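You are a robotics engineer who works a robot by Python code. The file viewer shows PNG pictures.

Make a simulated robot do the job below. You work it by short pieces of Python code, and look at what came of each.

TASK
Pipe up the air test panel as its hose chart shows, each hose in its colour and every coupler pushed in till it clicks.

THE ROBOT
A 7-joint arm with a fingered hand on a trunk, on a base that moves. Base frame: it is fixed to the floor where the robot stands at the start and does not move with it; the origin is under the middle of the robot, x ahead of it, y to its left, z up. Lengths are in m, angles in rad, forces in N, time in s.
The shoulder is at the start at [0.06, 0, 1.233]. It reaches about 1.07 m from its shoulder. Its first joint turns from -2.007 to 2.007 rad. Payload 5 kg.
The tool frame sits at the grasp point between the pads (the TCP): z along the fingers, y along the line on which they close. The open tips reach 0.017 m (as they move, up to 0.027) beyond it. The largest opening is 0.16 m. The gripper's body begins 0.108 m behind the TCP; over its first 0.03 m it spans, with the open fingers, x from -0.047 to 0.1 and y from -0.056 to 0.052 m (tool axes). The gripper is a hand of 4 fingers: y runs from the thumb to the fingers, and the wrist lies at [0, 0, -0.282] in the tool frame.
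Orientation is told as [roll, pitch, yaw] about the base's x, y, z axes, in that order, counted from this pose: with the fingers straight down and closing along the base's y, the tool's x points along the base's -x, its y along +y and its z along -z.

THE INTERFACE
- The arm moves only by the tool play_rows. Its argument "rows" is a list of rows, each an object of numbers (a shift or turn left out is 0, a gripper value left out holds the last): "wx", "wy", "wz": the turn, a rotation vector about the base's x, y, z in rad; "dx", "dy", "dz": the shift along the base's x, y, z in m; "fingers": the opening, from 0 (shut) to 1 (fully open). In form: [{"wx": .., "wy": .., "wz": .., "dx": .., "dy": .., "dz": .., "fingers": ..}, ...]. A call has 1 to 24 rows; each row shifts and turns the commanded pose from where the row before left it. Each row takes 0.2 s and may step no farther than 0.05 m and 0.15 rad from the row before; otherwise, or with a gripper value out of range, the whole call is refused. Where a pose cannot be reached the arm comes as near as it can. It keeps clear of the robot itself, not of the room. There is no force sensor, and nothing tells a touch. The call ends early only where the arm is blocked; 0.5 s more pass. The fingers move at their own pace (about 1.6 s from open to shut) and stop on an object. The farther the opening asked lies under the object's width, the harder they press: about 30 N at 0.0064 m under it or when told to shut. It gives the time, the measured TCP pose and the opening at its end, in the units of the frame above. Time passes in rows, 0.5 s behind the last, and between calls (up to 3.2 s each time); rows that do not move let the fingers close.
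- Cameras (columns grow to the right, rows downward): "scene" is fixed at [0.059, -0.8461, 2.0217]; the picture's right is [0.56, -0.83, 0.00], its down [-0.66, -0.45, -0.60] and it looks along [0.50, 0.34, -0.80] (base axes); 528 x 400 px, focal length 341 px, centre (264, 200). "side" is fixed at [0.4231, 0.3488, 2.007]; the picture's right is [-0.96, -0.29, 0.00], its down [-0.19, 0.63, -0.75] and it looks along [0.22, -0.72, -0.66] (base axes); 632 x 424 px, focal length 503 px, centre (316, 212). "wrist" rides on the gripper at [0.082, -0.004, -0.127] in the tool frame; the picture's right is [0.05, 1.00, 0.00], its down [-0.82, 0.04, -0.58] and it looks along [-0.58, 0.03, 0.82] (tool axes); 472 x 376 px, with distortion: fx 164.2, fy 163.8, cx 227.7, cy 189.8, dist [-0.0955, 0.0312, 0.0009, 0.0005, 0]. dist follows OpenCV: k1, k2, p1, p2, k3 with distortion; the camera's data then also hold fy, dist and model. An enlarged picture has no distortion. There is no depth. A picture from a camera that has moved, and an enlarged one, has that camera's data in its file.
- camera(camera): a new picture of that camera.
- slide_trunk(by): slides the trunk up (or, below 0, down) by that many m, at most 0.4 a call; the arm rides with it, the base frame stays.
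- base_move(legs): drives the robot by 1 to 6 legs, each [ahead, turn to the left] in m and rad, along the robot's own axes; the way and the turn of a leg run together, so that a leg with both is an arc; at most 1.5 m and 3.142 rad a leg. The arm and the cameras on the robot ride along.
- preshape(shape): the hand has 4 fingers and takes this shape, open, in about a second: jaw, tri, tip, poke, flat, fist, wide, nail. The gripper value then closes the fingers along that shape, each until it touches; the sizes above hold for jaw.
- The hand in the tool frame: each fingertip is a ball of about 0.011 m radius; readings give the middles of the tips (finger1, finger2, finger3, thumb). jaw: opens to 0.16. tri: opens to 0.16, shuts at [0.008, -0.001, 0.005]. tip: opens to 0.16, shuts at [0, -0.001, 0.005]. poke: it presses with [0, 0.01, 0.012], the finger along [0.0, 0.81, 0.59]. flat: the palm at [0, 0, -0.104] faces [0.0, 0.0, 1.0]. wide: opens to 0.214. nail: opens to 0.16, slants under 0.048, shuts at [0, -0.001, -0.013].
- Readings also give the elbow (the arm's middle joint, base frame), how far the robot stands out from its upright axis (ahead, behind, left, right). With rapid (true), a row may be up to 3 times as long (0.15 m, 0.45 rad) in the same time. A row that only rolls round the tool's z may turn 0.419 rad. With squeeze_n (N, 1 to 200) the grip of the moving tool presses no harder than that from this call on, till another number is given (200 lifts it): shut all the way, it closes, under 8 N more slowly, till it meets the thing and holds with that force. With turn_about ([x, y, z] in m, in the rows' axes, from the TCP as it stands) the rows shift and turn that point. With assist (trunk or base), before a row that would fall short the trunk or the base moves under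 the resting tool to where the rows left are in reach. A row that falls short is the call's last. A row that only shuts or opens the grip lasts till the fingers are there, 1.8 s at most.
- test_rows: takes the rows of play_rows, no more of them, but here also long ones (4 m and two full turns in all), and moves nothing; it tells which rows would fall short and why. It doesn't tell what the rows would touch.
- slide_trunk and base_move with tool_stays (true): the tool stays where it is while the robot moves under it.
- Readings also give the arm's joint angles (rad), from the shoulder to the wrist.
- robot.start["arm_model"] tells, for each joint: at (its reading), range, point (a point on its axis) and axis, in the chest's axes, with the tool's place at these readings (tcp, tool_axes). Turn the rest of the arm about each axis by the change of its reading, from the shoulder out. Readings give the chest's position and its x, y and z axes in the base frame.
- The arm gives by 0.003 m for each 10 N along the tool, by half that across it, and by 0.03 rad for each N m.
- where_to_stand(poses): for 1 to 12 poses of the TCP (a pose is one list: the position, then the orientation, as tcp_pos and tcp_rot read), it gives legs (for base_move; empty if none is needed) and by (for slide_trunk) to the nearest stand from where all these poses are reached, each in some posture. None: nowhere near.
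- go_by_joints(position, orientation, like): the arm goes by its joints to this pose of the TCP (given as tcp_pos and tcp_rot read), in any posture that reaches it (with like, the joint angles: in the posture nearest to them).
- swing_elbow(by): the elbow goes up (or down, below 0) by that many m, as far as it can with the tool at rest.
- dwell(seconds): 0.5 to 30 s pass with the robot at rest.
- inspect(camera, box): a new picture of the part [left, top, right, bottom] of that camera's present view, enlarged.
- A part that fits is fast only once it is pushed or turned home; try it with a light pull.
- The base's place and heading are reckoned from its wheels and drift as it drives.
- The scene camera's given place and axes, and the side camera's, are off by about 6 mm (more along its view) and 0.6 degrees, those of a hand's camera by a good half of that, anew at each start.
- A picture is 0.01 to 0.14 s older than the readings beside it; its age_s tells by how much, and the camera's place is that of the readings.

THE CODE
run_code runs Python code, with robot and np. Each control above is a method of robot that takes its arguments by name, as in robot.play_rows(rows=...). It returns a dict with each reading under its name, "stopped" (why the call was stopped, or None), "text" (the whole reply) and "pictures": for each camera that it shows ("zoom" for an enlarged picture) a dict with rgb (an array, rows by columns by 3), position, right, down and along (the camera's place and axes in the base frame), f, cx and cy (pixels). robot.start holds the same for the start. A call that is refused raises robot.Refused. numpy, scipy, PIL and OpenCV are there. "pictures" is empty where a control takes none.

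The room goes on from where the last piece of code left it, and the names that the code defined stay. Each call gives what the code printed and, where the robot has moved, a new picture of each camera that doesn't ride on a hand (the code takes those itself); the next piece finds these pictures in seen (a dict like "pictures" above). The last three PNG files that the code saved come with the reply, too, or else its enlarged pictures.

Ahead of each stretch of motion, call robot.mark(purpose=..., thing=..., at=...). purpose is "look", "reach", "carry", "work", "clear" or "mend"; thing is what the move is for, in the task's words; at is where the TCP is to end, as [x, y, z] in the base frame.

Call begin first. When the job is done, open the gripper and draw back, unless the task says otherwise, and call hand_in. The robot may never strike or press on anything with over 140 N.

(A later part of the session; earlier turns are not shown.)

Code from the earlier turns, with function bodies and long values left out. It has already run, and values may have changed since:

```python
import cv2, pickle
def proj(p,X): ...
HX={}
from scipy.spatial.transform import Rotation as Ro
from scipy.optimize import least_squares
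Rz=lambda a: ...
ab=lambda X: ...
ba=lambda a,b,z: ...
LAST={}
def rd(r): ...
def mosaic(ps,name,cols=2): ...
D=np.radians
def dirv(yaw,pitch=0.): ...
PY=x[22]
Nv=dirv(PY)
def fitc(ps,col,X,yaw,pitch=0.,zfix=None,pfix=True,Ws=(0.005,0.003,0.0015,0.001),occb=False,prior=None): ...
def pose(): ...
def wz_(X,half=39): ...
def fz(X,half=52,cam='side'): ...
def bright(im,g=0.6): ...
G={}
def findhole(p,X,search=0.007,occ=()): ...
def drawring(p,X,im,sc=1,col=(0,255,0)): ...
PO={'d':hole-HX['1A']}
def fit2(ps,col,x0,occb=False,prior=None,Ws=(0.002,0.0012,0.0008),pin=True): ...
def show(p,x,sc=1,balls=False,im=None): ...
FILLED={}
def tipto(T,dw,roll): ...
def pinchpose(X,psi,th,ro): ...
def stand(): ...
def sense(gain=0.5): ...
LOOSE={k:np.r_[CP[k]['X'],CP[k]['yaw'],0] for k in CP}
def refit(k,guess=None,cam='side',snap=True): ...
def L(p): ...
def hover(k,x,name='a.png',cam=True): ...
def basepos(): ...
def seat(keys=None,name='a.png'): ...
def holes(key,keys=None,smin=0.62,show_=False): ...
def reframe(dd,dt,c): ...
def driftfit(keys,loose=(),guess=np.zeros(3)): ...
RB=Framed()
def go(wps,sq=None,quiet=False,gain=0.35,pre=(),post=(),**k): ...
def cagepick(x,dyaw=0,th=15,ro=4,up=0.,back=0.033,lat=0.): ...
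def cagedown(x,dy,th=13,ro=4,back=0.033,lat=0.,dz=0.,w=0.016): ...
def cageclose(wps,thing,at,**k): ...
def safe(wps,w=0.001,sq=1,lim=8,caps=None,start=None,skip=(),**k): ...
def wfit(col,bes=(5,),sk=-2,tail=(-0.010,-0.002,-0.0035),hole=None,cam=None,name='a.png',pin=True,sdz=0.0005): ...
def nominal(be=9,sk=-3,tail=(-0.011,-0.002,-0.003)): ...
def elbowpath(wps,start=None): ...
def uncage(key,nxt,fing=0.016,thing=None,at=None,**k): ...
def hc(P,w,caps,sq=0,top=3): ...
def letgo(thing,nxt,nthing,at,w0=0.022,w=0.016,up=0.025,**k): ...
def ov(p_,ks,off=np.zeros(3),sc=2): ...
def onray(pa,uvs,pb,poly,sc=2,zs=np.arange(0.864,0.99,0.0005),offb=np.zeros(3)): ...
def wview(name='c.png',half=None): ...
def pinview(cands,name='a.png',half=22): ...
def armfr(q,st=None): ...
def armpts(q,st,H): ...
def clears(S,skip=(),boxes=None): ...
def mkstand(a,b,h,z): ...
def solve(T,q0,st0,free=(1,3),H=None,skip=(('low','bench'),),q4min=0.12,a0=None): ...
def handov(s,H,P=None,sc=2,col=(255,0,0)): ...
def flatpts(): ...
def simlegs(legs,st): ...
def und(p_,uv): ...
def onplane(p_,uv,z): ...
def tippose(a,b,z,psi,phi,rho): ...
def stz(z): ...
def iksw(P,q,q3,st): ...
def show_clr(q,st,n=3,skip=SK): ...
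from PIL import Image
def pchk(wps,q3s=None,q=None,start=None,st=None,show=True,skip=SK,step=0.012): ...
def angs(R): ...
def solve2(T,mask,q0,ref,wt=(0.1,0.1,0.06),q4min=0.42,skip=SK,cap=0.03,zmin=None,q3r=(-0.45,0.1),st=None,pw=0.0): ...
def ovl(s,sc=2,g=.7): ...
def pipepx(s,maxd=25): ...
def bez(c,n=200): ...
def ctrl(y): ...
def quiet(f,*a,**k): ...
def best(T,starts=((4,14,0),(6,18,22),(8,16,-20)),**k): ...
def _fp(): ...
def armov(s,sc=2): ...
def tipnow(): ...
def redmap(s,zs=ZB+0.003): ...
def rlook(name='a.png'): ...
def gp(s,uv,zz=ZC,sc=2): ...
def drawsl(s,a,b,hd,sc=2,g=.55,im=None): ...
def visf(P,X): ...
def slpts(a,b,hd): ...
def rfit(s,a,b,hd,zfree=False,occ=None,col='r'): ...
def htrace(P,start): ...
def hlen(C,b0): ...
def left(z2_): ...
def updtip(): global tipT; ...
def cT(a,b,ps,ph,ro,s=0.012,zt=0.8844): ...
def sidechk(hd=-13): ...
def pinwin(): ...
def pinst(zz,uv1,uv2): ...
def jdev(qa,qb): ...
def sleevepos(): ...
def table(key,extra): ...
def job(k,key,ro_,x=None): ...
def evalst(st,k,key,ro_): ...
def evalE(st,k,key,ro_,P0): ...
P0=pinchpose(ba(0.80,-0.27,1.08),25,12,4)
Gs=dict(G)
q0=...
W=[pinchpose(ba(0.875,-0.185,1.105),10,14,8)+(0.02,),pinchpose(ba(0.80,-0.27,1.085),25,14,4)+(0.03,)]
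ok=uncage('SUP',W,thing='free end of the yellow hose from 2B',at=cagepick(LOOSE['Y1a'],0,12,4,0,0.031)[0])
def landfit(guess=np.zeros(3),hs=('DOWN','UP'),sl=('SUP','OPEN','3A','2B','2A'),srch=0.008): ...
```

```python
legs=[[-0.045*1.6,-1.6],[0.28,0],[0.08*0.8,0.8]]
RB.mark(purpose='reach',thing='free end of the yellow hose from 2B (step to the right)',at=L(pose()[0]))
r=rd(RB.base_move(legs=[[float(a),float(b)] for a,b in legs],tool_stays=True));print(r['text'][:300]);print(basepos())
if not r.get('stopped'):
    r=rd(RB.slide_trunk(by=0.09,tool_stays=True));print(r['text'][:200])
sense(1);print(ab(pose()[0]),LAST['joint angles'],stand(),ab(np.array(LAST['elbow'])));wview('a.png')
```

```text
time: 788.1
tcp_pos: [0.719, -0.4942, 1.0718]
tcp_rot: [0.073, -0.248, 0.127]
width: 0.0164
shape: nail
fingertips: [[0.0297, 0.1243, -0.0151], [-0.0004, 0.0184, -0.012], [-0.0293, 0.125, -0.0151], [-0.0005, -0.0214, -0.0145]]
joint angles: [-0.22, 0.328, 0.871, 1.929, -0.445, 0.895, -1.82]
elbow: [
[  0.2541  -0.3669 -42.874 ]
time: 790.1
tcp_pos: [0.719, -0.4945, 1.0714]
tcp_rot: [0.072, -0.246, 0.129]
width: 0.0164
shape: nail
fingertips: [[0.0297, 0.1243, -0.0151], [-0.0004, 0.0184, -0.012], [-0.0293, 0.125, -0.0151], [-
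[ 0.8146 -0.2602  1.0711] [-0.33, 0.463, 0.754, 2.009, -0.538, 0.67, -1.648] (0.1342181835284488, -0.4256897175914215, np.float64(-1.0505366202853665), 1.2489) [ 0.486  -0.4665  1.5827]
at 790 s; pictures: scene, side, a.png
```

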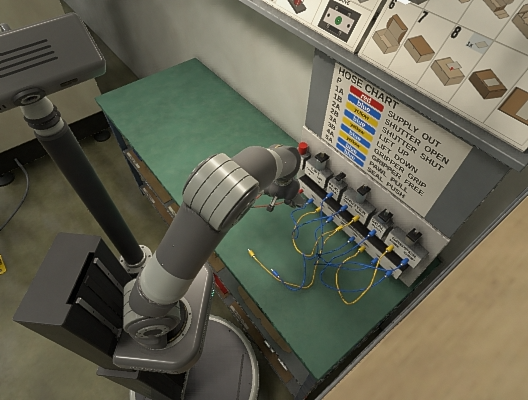

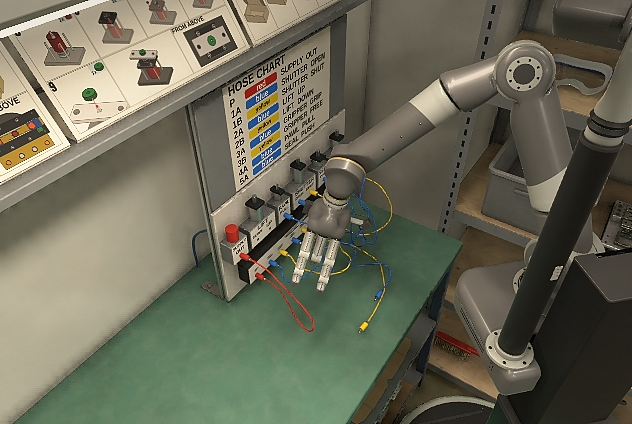

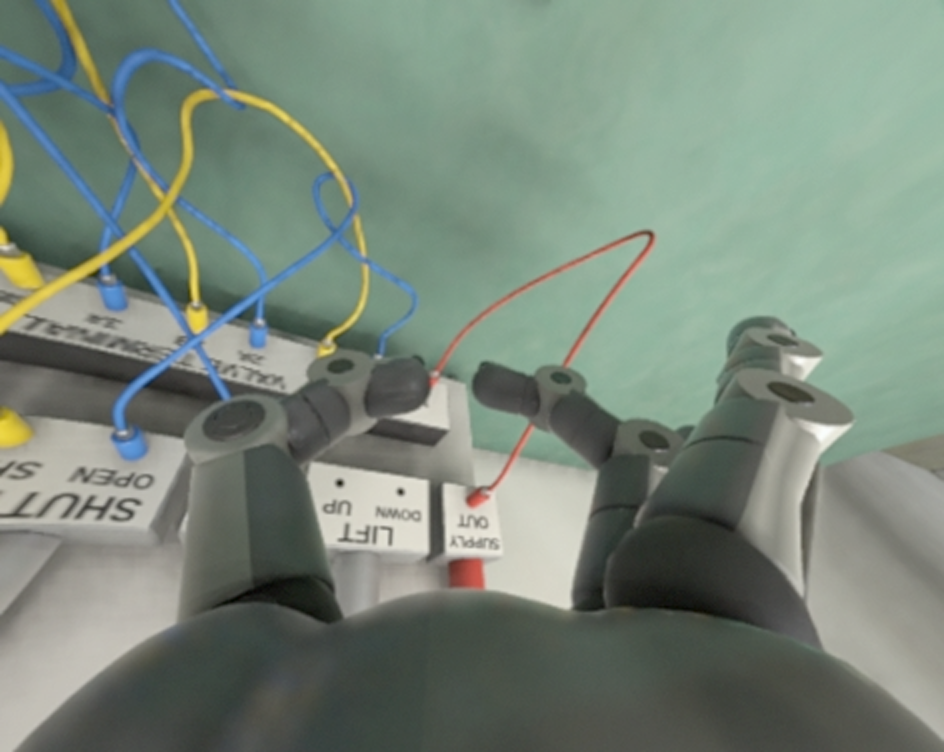

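```python
q=wz_((HX['DOWN']+HX['UP'])/2+ba(0.012,0.016,0),30)
g=ba(0.012,0.016,-0.001)
X,r_,s_=findhole(wz_(HX['DOWN']+g,30),HX['DOWN']+g,0.015);print(np.round(1000*ab(X-HX['DOWN']),1),s_)
ya,ca=landfit(X-HX['DOWN'],sl=('SUP','OPEN','3A','2B','2A','SHUT'))
ya,ca=landfit(ya[:3],sl=('SUP','OPEN','3A','2B','2A','SHUT'))
```

```text
[12.  18.6 -1.6] 0.99579626
[('DOWN', [0.1, 1.1]), ('UP', [0.4, 1.1]), ('SUP', [1.3, -0.5]), ('OPEN', [0.4, -2.1]), ('3A', [-2.7, 0.3]), ('2B', [-1.7, 1.5]), ('2A', [-0.5, 2.3]), ('SHUT', [0.9, -2.7])]
[11.3 15.2 -0.2] [1.1  0.06 0.1 ]
[('DOWN', [-0.1, 1.7]), ('UP', [0.5, 1.4]), ('SUP', [1.7, -0.6]), ('OPEN', [0.3, -2.4]), ('3A', [-3.0, 0.1]), ('2B', [-1.8, 1.7]), ('2A', [-0.9, 2.0]), ('SHUT', [1.3, -3.1])]
[11.3 15.5 -0.3] [1.04 0.04 0.1 ]
at 790 s; pictures: a.png
```

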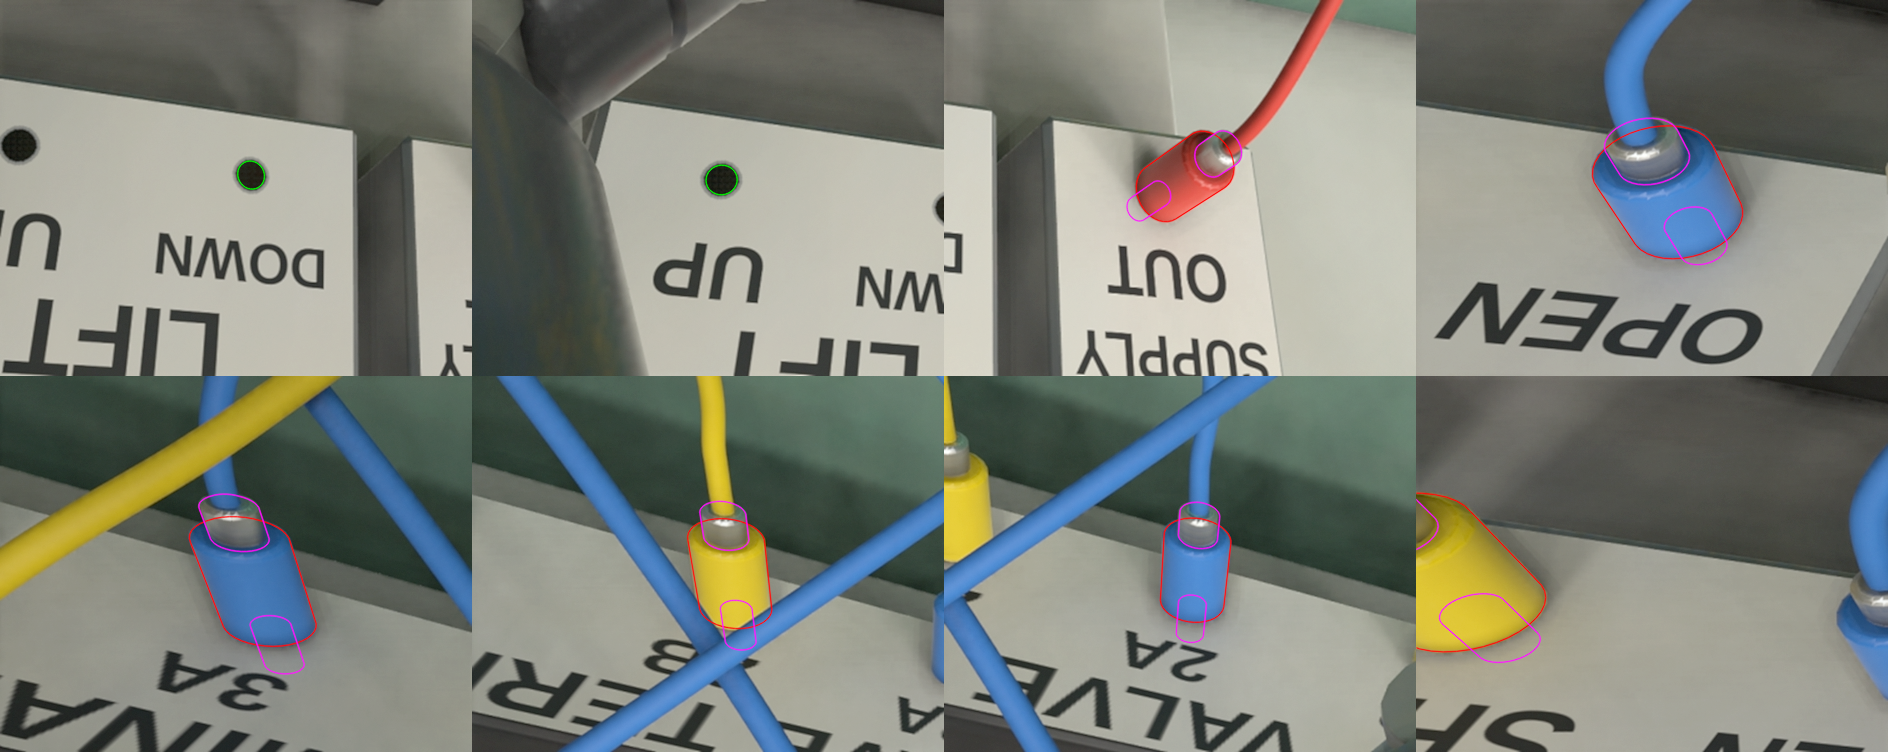

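```python
reframe(-D(1.1),-ba(0.011,0.0142,0),ca+ya[:3]*[1,1,0]);sense(1)
PO['d']=ba(0.0003,0.0013,-0.001)
ya2,_=landfit(PO['d'],sl=('SUP','OPEN','3A','2B','2A','SHUT'));print(basepos(),ab(pose()[0]))
ims=[refit('Y1a'),refit('B2b')]
look=lambda X,h,c,s:cv2.resize(bright(fz(X,h,c)['rgb'],.8),None,fx=s,fy=s,interpolation=cv2.INTER_CUBIC)
Image.fromarray(look(ba(0.79,-0.44,0.9),105,'scene',2.5)).save('a.png')
Image.fromarray(look(ba(0.79,-0.44,0.9),130,'side',2.2)).save('b.png')
```

```text
[('DOWN', [0.6, 1.2]), ('UP', [0.4, 1.1]), ('SUP', [0.9, -0.4]), ('OPEN', [0.3, -2.2]), ('3A', [-2.5, 0.3]), ('2B', [-1.5, 1.9]), ('2A', [-0.8, 1.8]), ('SHUT', [0.9, -3.2])]
[ 0.3  1.  -0.3] [0.   0.05 0.09]
[  0.2409  -0.3702 -44.0886] [ 0.8033 -0.2742  1.0711]
Y1a side [ 0.6576 -0.2869] 84.8 80 0.32
B2b side [ 0.6764 -0.406 ] 93.7 79 0.33
at 790 s; pictures: a.png, b.png
```

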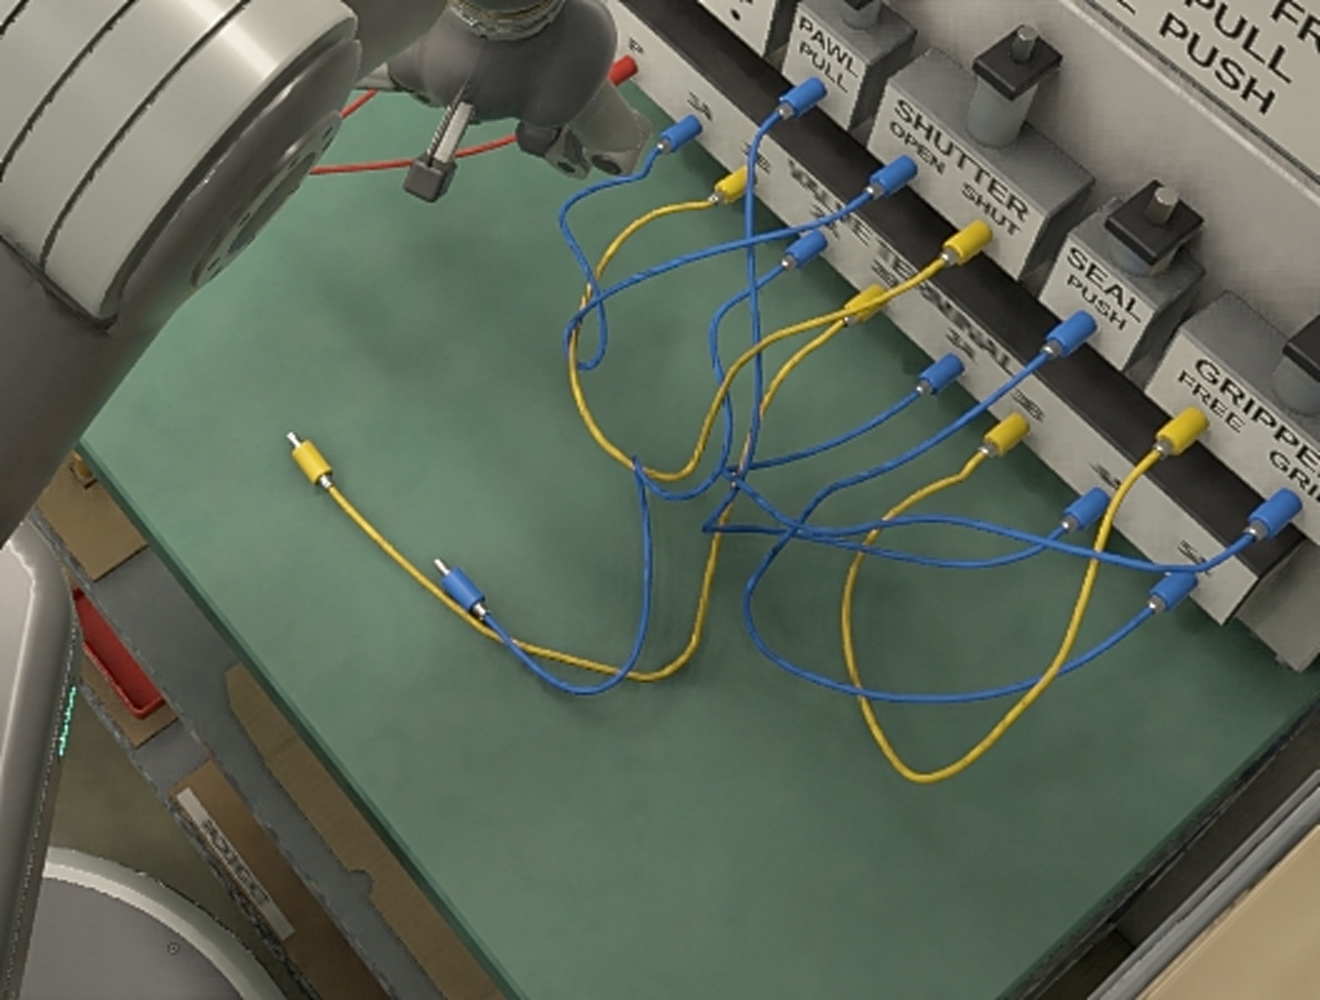

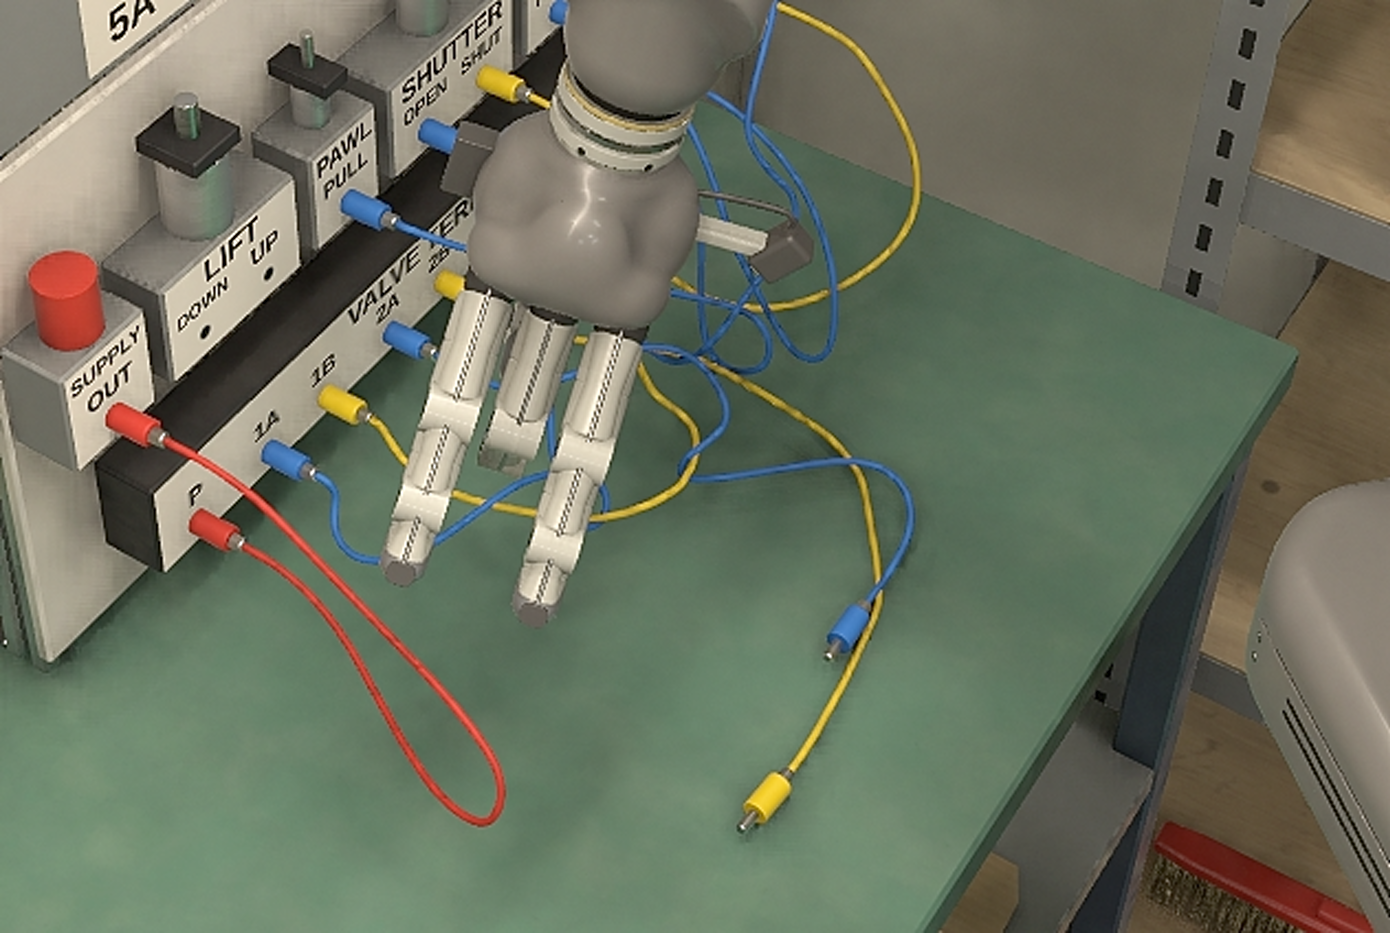

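```python
k='Y1a';x=LOOSE[k].copy();x[:3]+=PO['d']*[1,1,0]
H=cagepick(x,0,12,4,0.05,0.031)
W=[pinchpose(ba(0.715,-0.30,1.02),58,13,4)+(0.035,),H+(0.028,)]
E=elbowpath(W);ok=safe(W,w=0.016,sq=0)
if ok:
    RB.mark(purpose='reach',thing='free end of the yellow hose from 2B',at=L(cagepick(x,0,12,4,0,0.031)[0]))
    go(W,fing=0.016,post=[{}]);x,im=hover(k,x);mosaic([im],'a.png',1);print(ab(np.array(LAST['elbow'])))
```

```text
elbow b min -0.587 end [ 0.53 -0.59  1.49]
clear 30 [(49.4, 29, 'thumb', 'bench'), (52.0, 29, 'finger', 'bench'), (79.2, 28, 'rear', 'bench'), (107.4, 0, 'thumb', 'PULL')]
track [-0.06  0.83  0.9   2.3  -1.12  0.57 -2.26] (np.float64(0.0), np.float64(0.26), np.float64(0.08))
10 rows: every row is in reach
rows 11 t 792.4 at [ 0.6526 -0.3132  0.9109] dev mm [ 0.6  0.3 -1.1] [ 0.001 -0.006  0.006] w 0.0164 q [-0.164, 0.756, 0.773, 2.299, -0.901, 0.469, -2.396]
hover fit [ 0.6553 -0.2863  0.8701] 86.5 77 0.29 shift [-2.6 -0.8 -0.6]
[ 0.5299 -0.5526  1.5127]
at 792 s; pictures: scene, side, a.png
```

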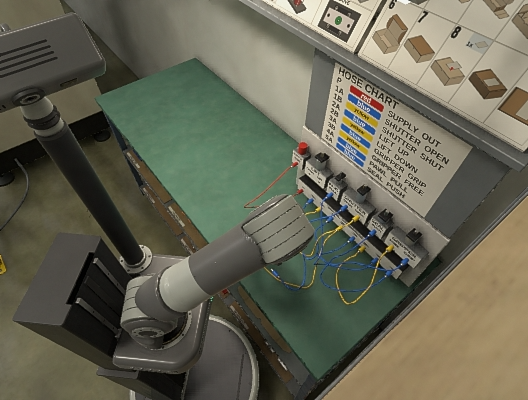

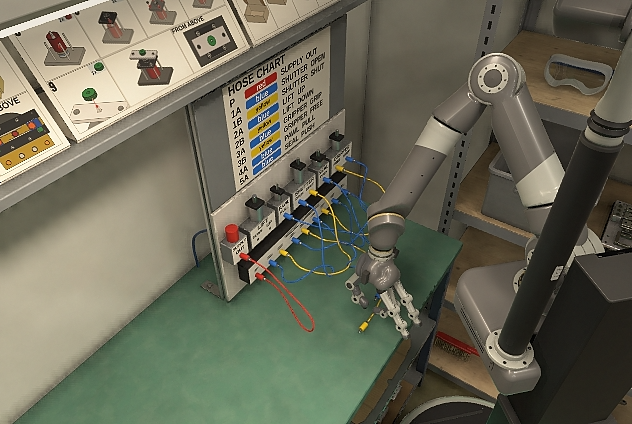

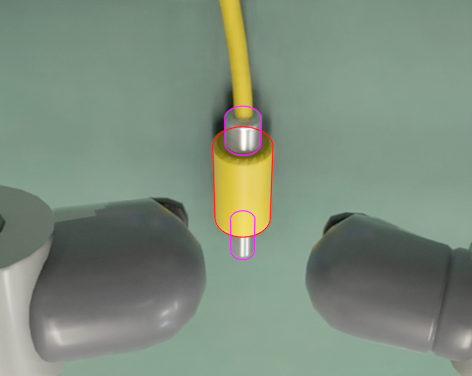

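```python
cagedown(x,1,12,4,back=0.032,dz=-0.0012)
def atbench(col,x,zp=0.8697):
    p,R=pose();q=wz_(x[:3],36)
    y,n,e=fitc([q],col,x[:3],x[3],zfix=None,occb=True,prior=lambda y:[(y[2]-zp)/0.0007])
    y,info=fit2([q],col,y,True,prior=lambda y:[(y[2]-zp)/0.003,y[4]/0.02],Ws=(0.0012,0.0008),pin=True)
    dt=R.T@dirv(y[3],y[4]);cc=R.T@(y[:3]-p)
    print(ab(y[:3]).round(4),round(np.degrees(y[3]-PY),1),info,'tail',np.round(1000*(cc-0.02*dt),1),'skew',round(np.degrees(np.arcsin(dt[1])),1),'beta',round(np.degrees(np.arctan2(dt[2],-dt[0])),1));return y
y=atbench('y',x)
```

```text
rows 7 t 794.2 at [ 0.6505 -0.3153  0.8601] dev mm [-0.4 -2.5  1.6] [ 0.002 -0.002 -0.002] w 0.0164 q [-0.265, 0.85, 0.635, 2.267, -0.991, 0.37, -2.335]
[[-0.0004, 0.0184, -0.012], [-0.0005, -0.0214, -0.0145]]
[ 0.6562 -0.2859  0.8688] 86.7 {'s': (72, 0.3), 'p': (25, 0.2), 't': (16, 0.3)} tail [-11.4  -3.4  -7.5] skew -0.9 beta 14.0
at 794 s; pictures: scene, side, a.png
```

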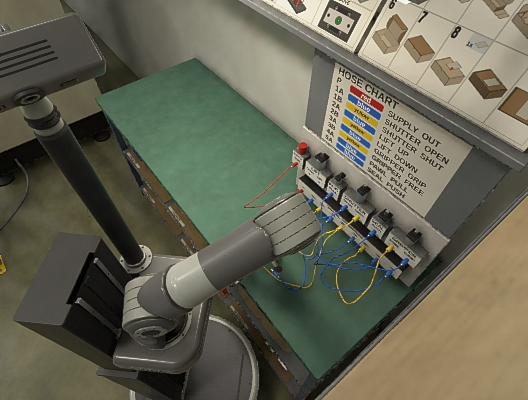

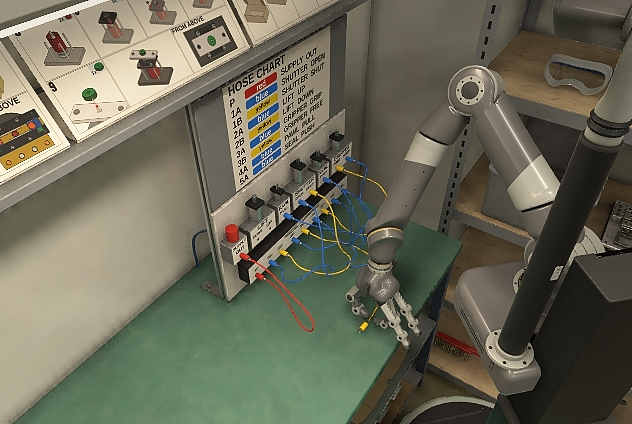

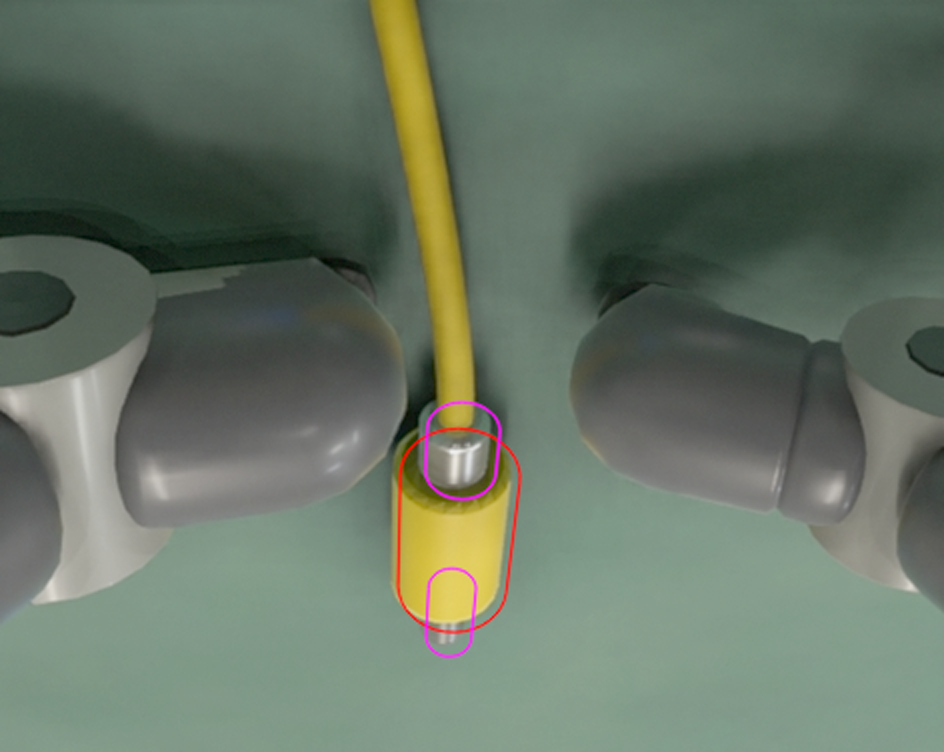

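```python
key='DOWN';col='y';ro=10;nominal(11,-4)
p,R=pose()
W=[(p+[0,0,0.014],R,0.007),pinchpose(ba(0.632,-0.345,0.93),76,12,5),pinchpose(ba(0.625,-0.375,0.985),55,12,7),pinchpose(ba(0.655,-0.365,1.025),32,12,9)]
elbowpath(W);ok=safe(W,vmax=0.022,skip=('thumb','finger','rear','front'));print(ok)
if ok:
    cageclose(W,'yellow hose from 2B to LIFT DOWN',tipto(HX[key]-0.018*Nv,dirv(PY,0),D(ro))[0],vmax=0.022,post=[{}])
    Image.fromarray(look(ba(0.76,-0.42,0.92),120,'side',2.0)).save('b.png');wview('c.png')
```

```text
elbow b min -0.602 end [ 0.41 -0.59  1.57]
clear 28 [(96.4, 0, 'palm', 'bench'), (102.7, 0, 'cam', 'bench'), (144.2, 0, 'wrist', 'bench'), (233.7, 27, 'thumb', 'OPEN')]
track [ 0.34  0.54  1.18  2.43 -0.73  0.53 -1.73] (np.float64(0.0), np.float64(0.11), np.float64(0.09))
12 rows: every row is in reach
True
rows 13 t 798.6 at [ 0.6552 -0.3601  1.0123] dev mm [-0.1 -0.4  1. ] [ 0.004 -0.    -0.   ] w 0.0 q [0.202, 0.428, 1.009, 2.421, -0.405, 0.466, -1.99]
[[0.0301, 0.0936, 0.0051], [0.0, 0.0079, -0.0112], [-0.0298, 0.0922, 0.0047], [0.0008, -0.0126, -0.0127]]
at 799 s; pictures: scene, side, a.png, b.png, c.png
```

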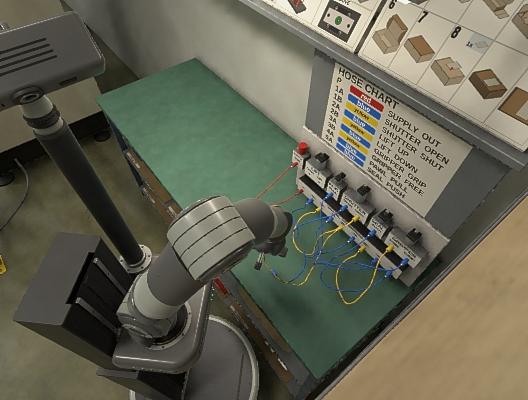

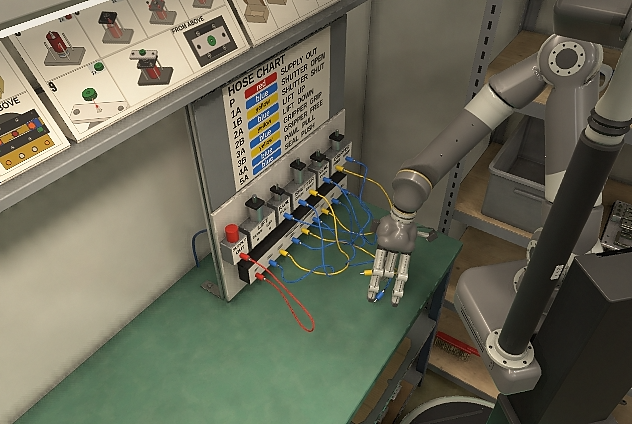

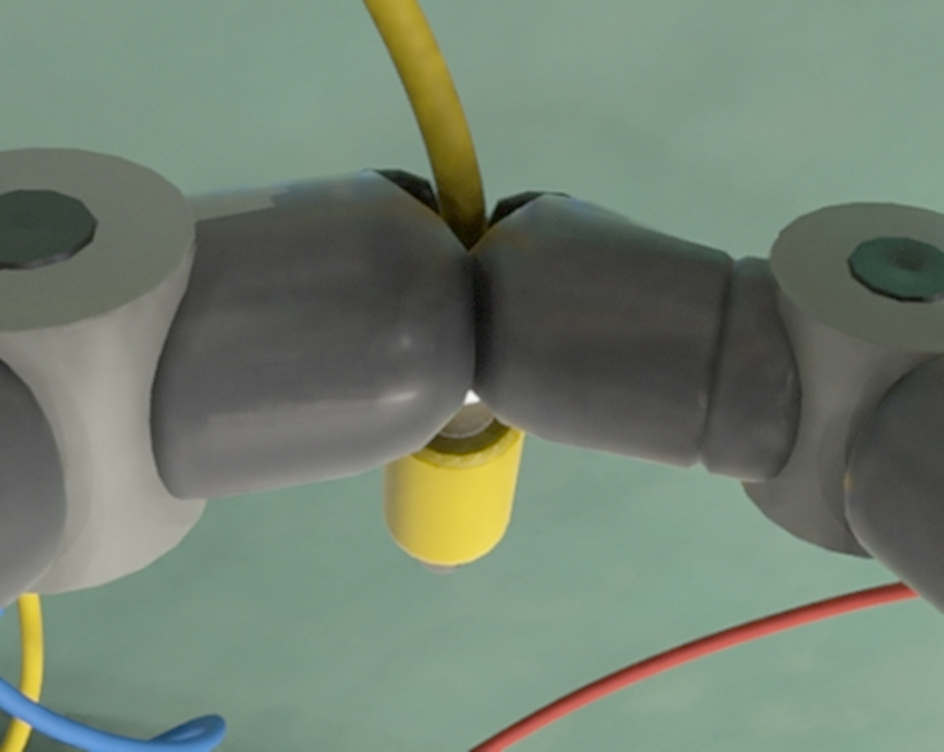

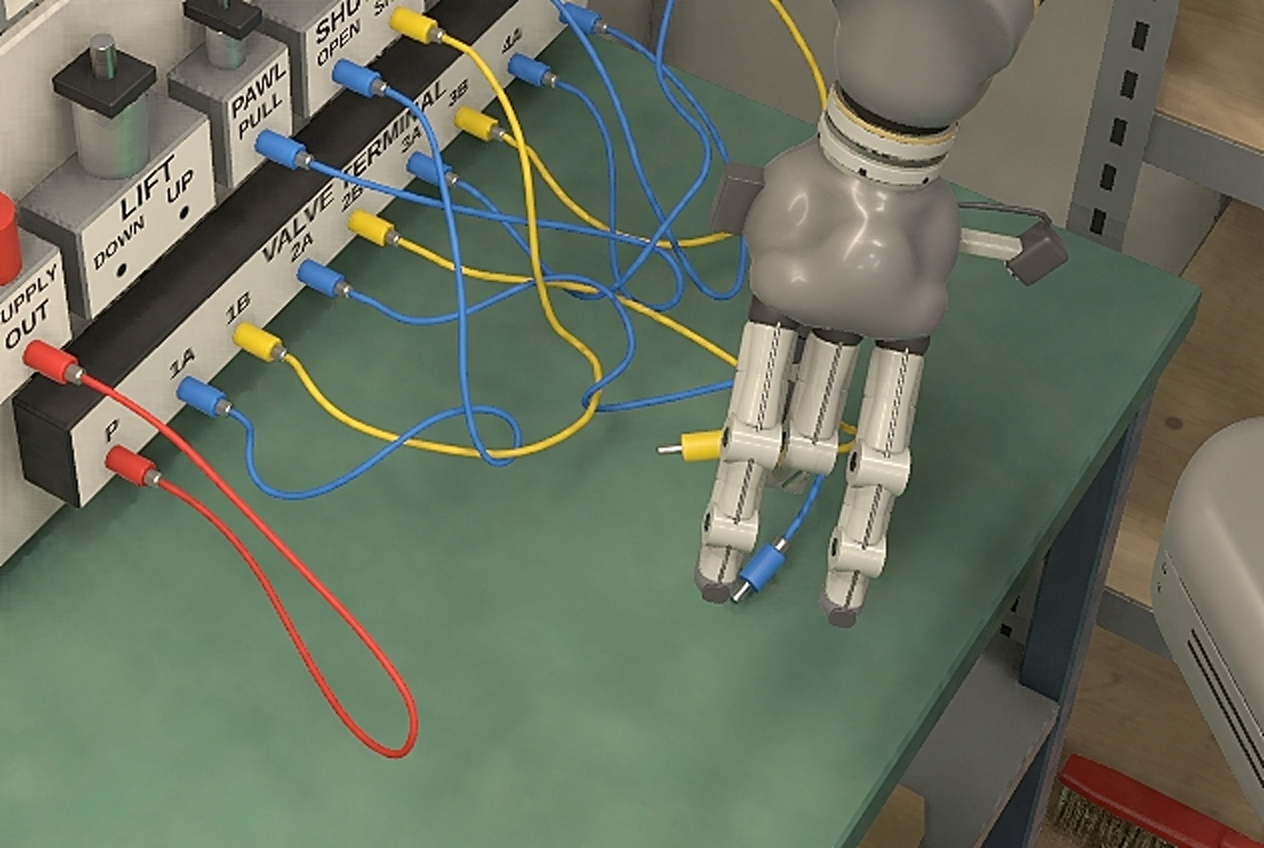

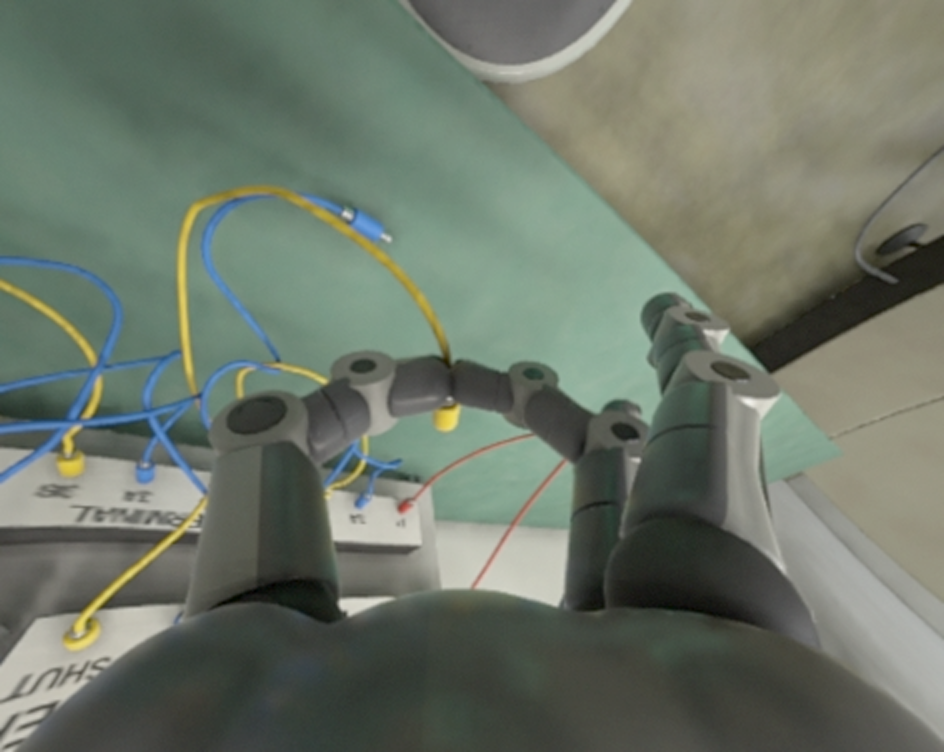

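```python
Xc=ba(0.83,-0.47,0.915)
Image.fromarray(look(Xc,53,'side',2.2)).save('a.png')
Image.fromarray(look(Xc,44,'scene',2.4)).save('b.png')
q=wz_(Xc,110);Image.fromarray(cv2.resize(bright(q['rgb'],.7),None,fx=2.6,fy=2.6,interpolation=cv2.INTER_CUBIC)).save('c.png')
```

```text
at 799 s; pictures: a.png, b.png, c.png
```

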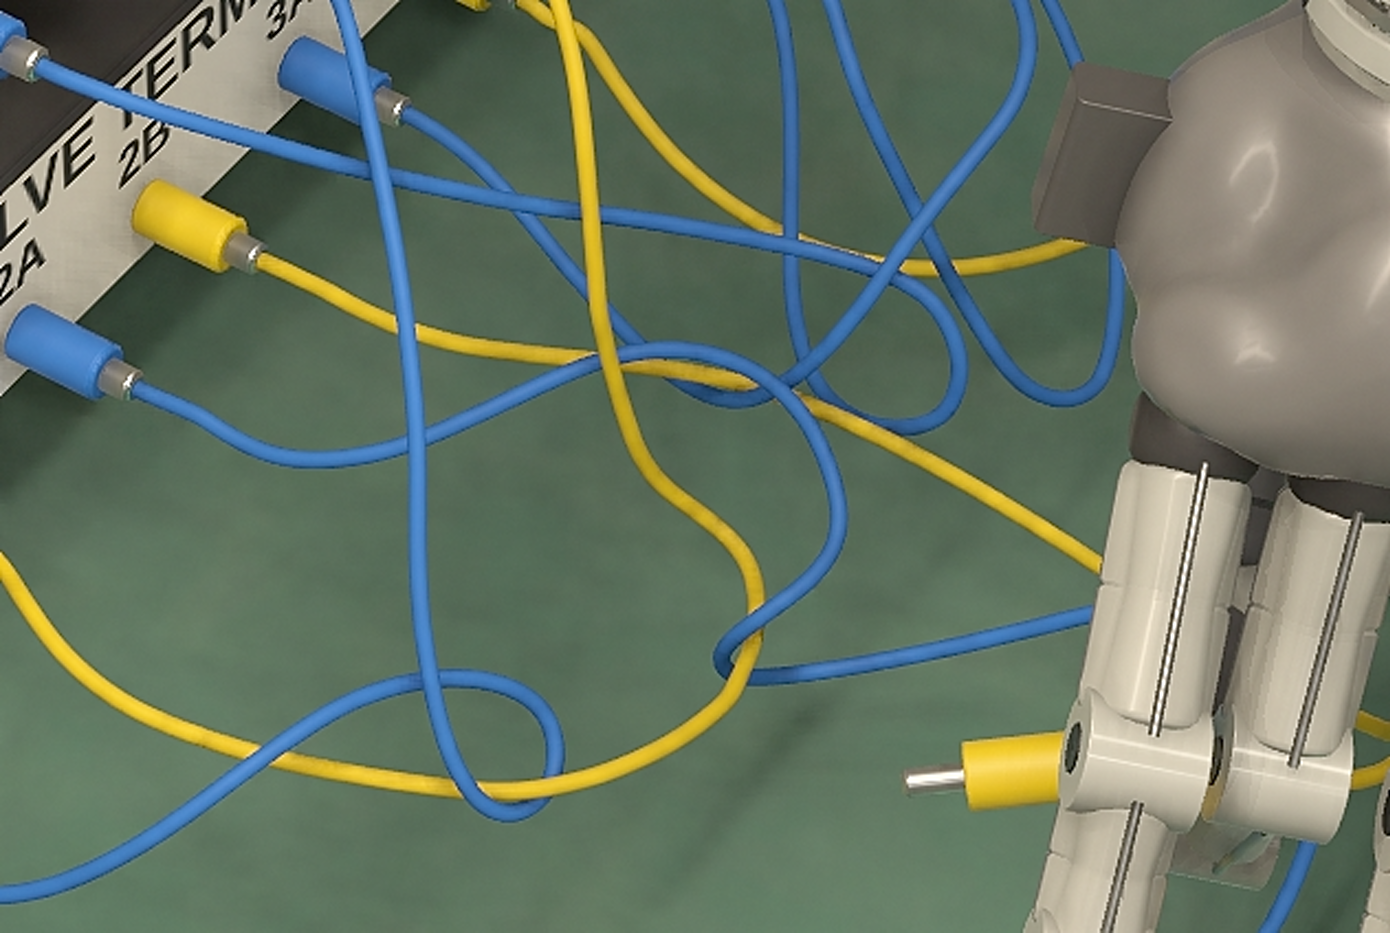

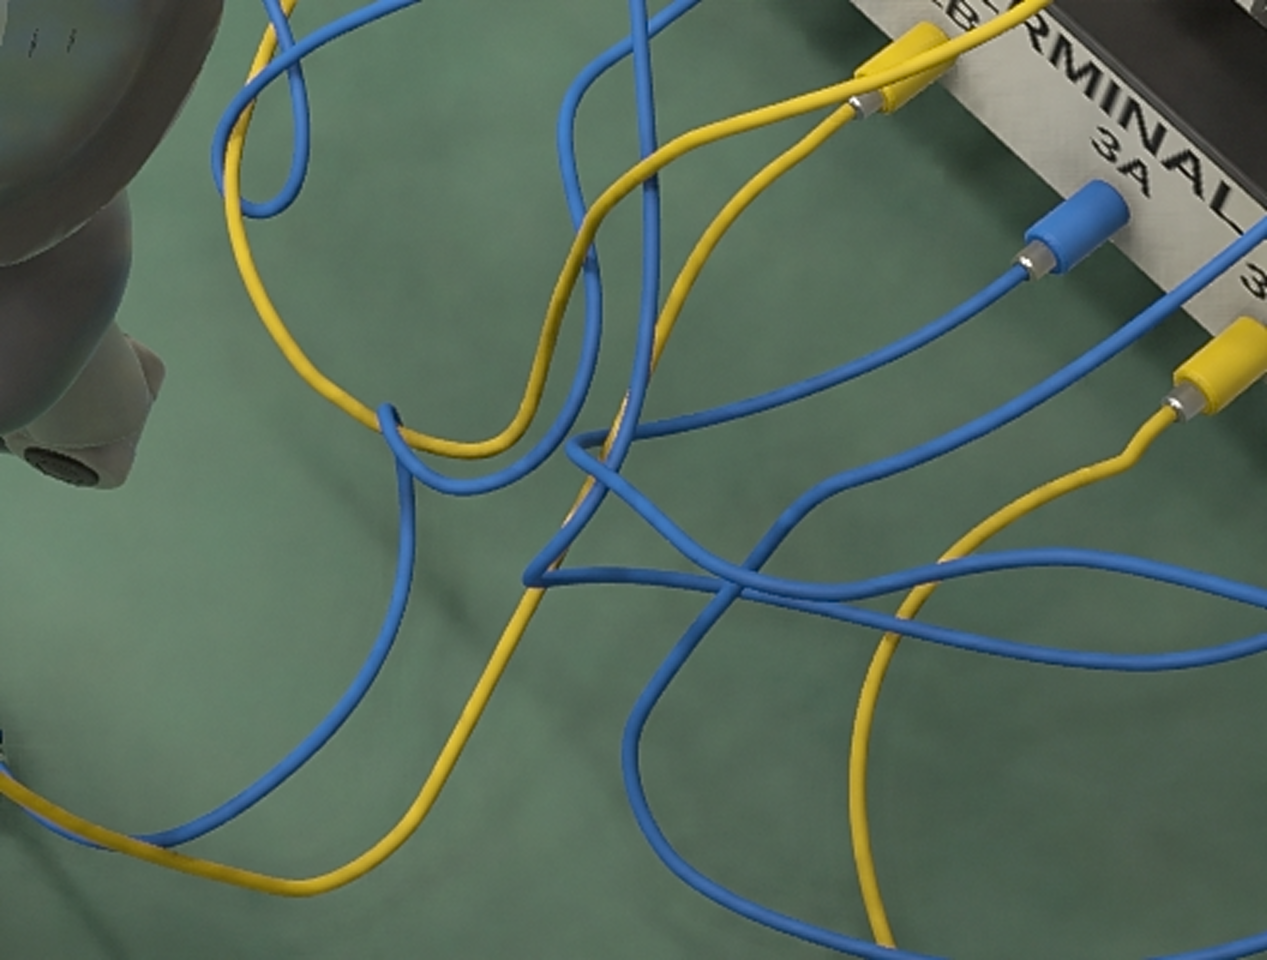

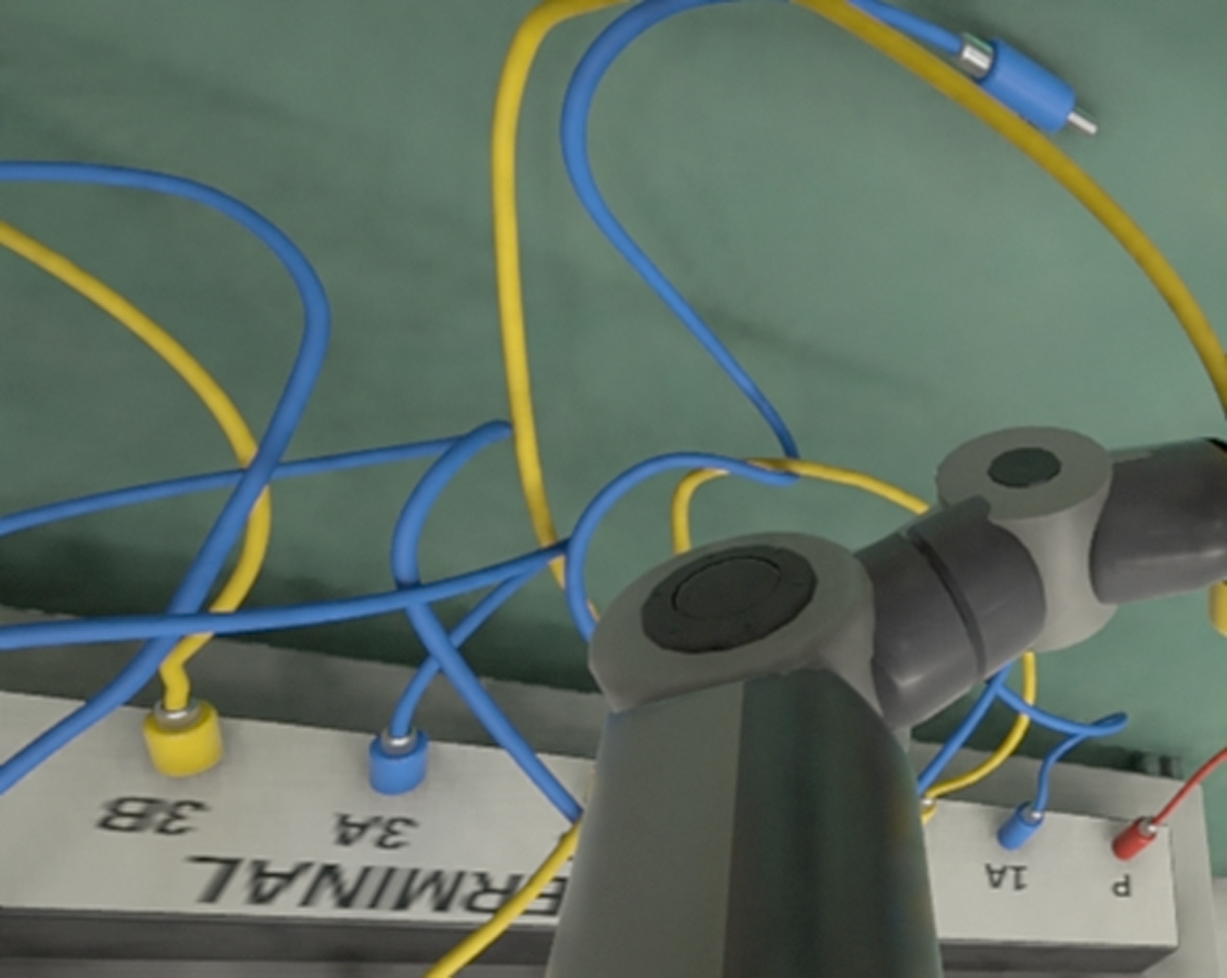

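```python
nominal(13,-4)
W=[pinchpose(ba(0.73,-0.30,1.06),16,13,10),pinchpose(ba(0.82,-0.255,1.072),6,13,10)+(0.022,),tipto(HX[key]+PO['d']-0.022*Nv,dirv(PY,D(1.5)),D(ro))+(0.012,)]
elbowpath(W);ok=safe(W,vmax=0.025);print(ok)
if ok:
    go(W,vmax=0.025,gain=0.2,post=[{}]);print(LAST['fingertips'])
    hole=holes(key,'self');x,tip=wfit(col,(9,14,19,24),hole=hole,cam=('scene','side'),tail=(-0.011,-0.002,-0.003),sdz=0.0002)
    Image.fromarray(look(ba(0.82,-0.40,0.96),120,'scene',2.2)).save('b.png')
```

```text
elbow b min -0.532 end [ 0.54 -0.46  1.54]
clear 35 [(26.5, 34, 'front', 'SUP'), (43.6, 34, 'front', 'supply'), (48.4, 34, 'front', 'knob'), (64.1, 32, 'finger', 'SUP')]
track [-0.49  0.64  0.66  1.77 -0.64  0.68 -1.22] (np.float64(0.0), np.float64(0.18), np.float64(0.12))
17 rows: every row is in reach
True
rows 18 t 803.0 at [ 0.8906 -0.2387  1.06  ] dev mm [-0.1 -1.8  0.5] [ 0.001 -0.     0.   ] w 0.0 q [-0.532, 0.62, 0.597, 1.761, -0.557, 0.672, -1.281]
[[0.0297, 0.0936, 0.0041], [0.0, 0.0079, -0.0112], [-0.0301, 0.0944, 0.0041], [0.0008, -0.0126, -0.0127]]
holes [('UP', 0.98), ('DOWN', 0.99)] err 0.23 off [-0.8  1.1 -1.7]
9 -> 13.1 {'s': (32, 0.6), 'p': (6, 1.3), 't': (7, 1.5)}
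14 -> 21.5 {'s': (33, 0.8), 'p': (20, 0.8), 't': (5, 3.5)}
19 -> 21.8 {'s': (33, 1.0), 'p': (14, 0.7), 't': (5, 1.7)}
24 -> 21.7 {'s': (35, 0.7), 'p': (6, 0.8), 't': (5, 1.5)}
tail [-12.4  -2.2  -3.1] beta 21.5 skew -1.4 | yaw 4.0 pitch -6.4 tip from hole [-19.9   2.6  -4.9]
at 803 s; pictures: scene, side, a.png, b.png
```

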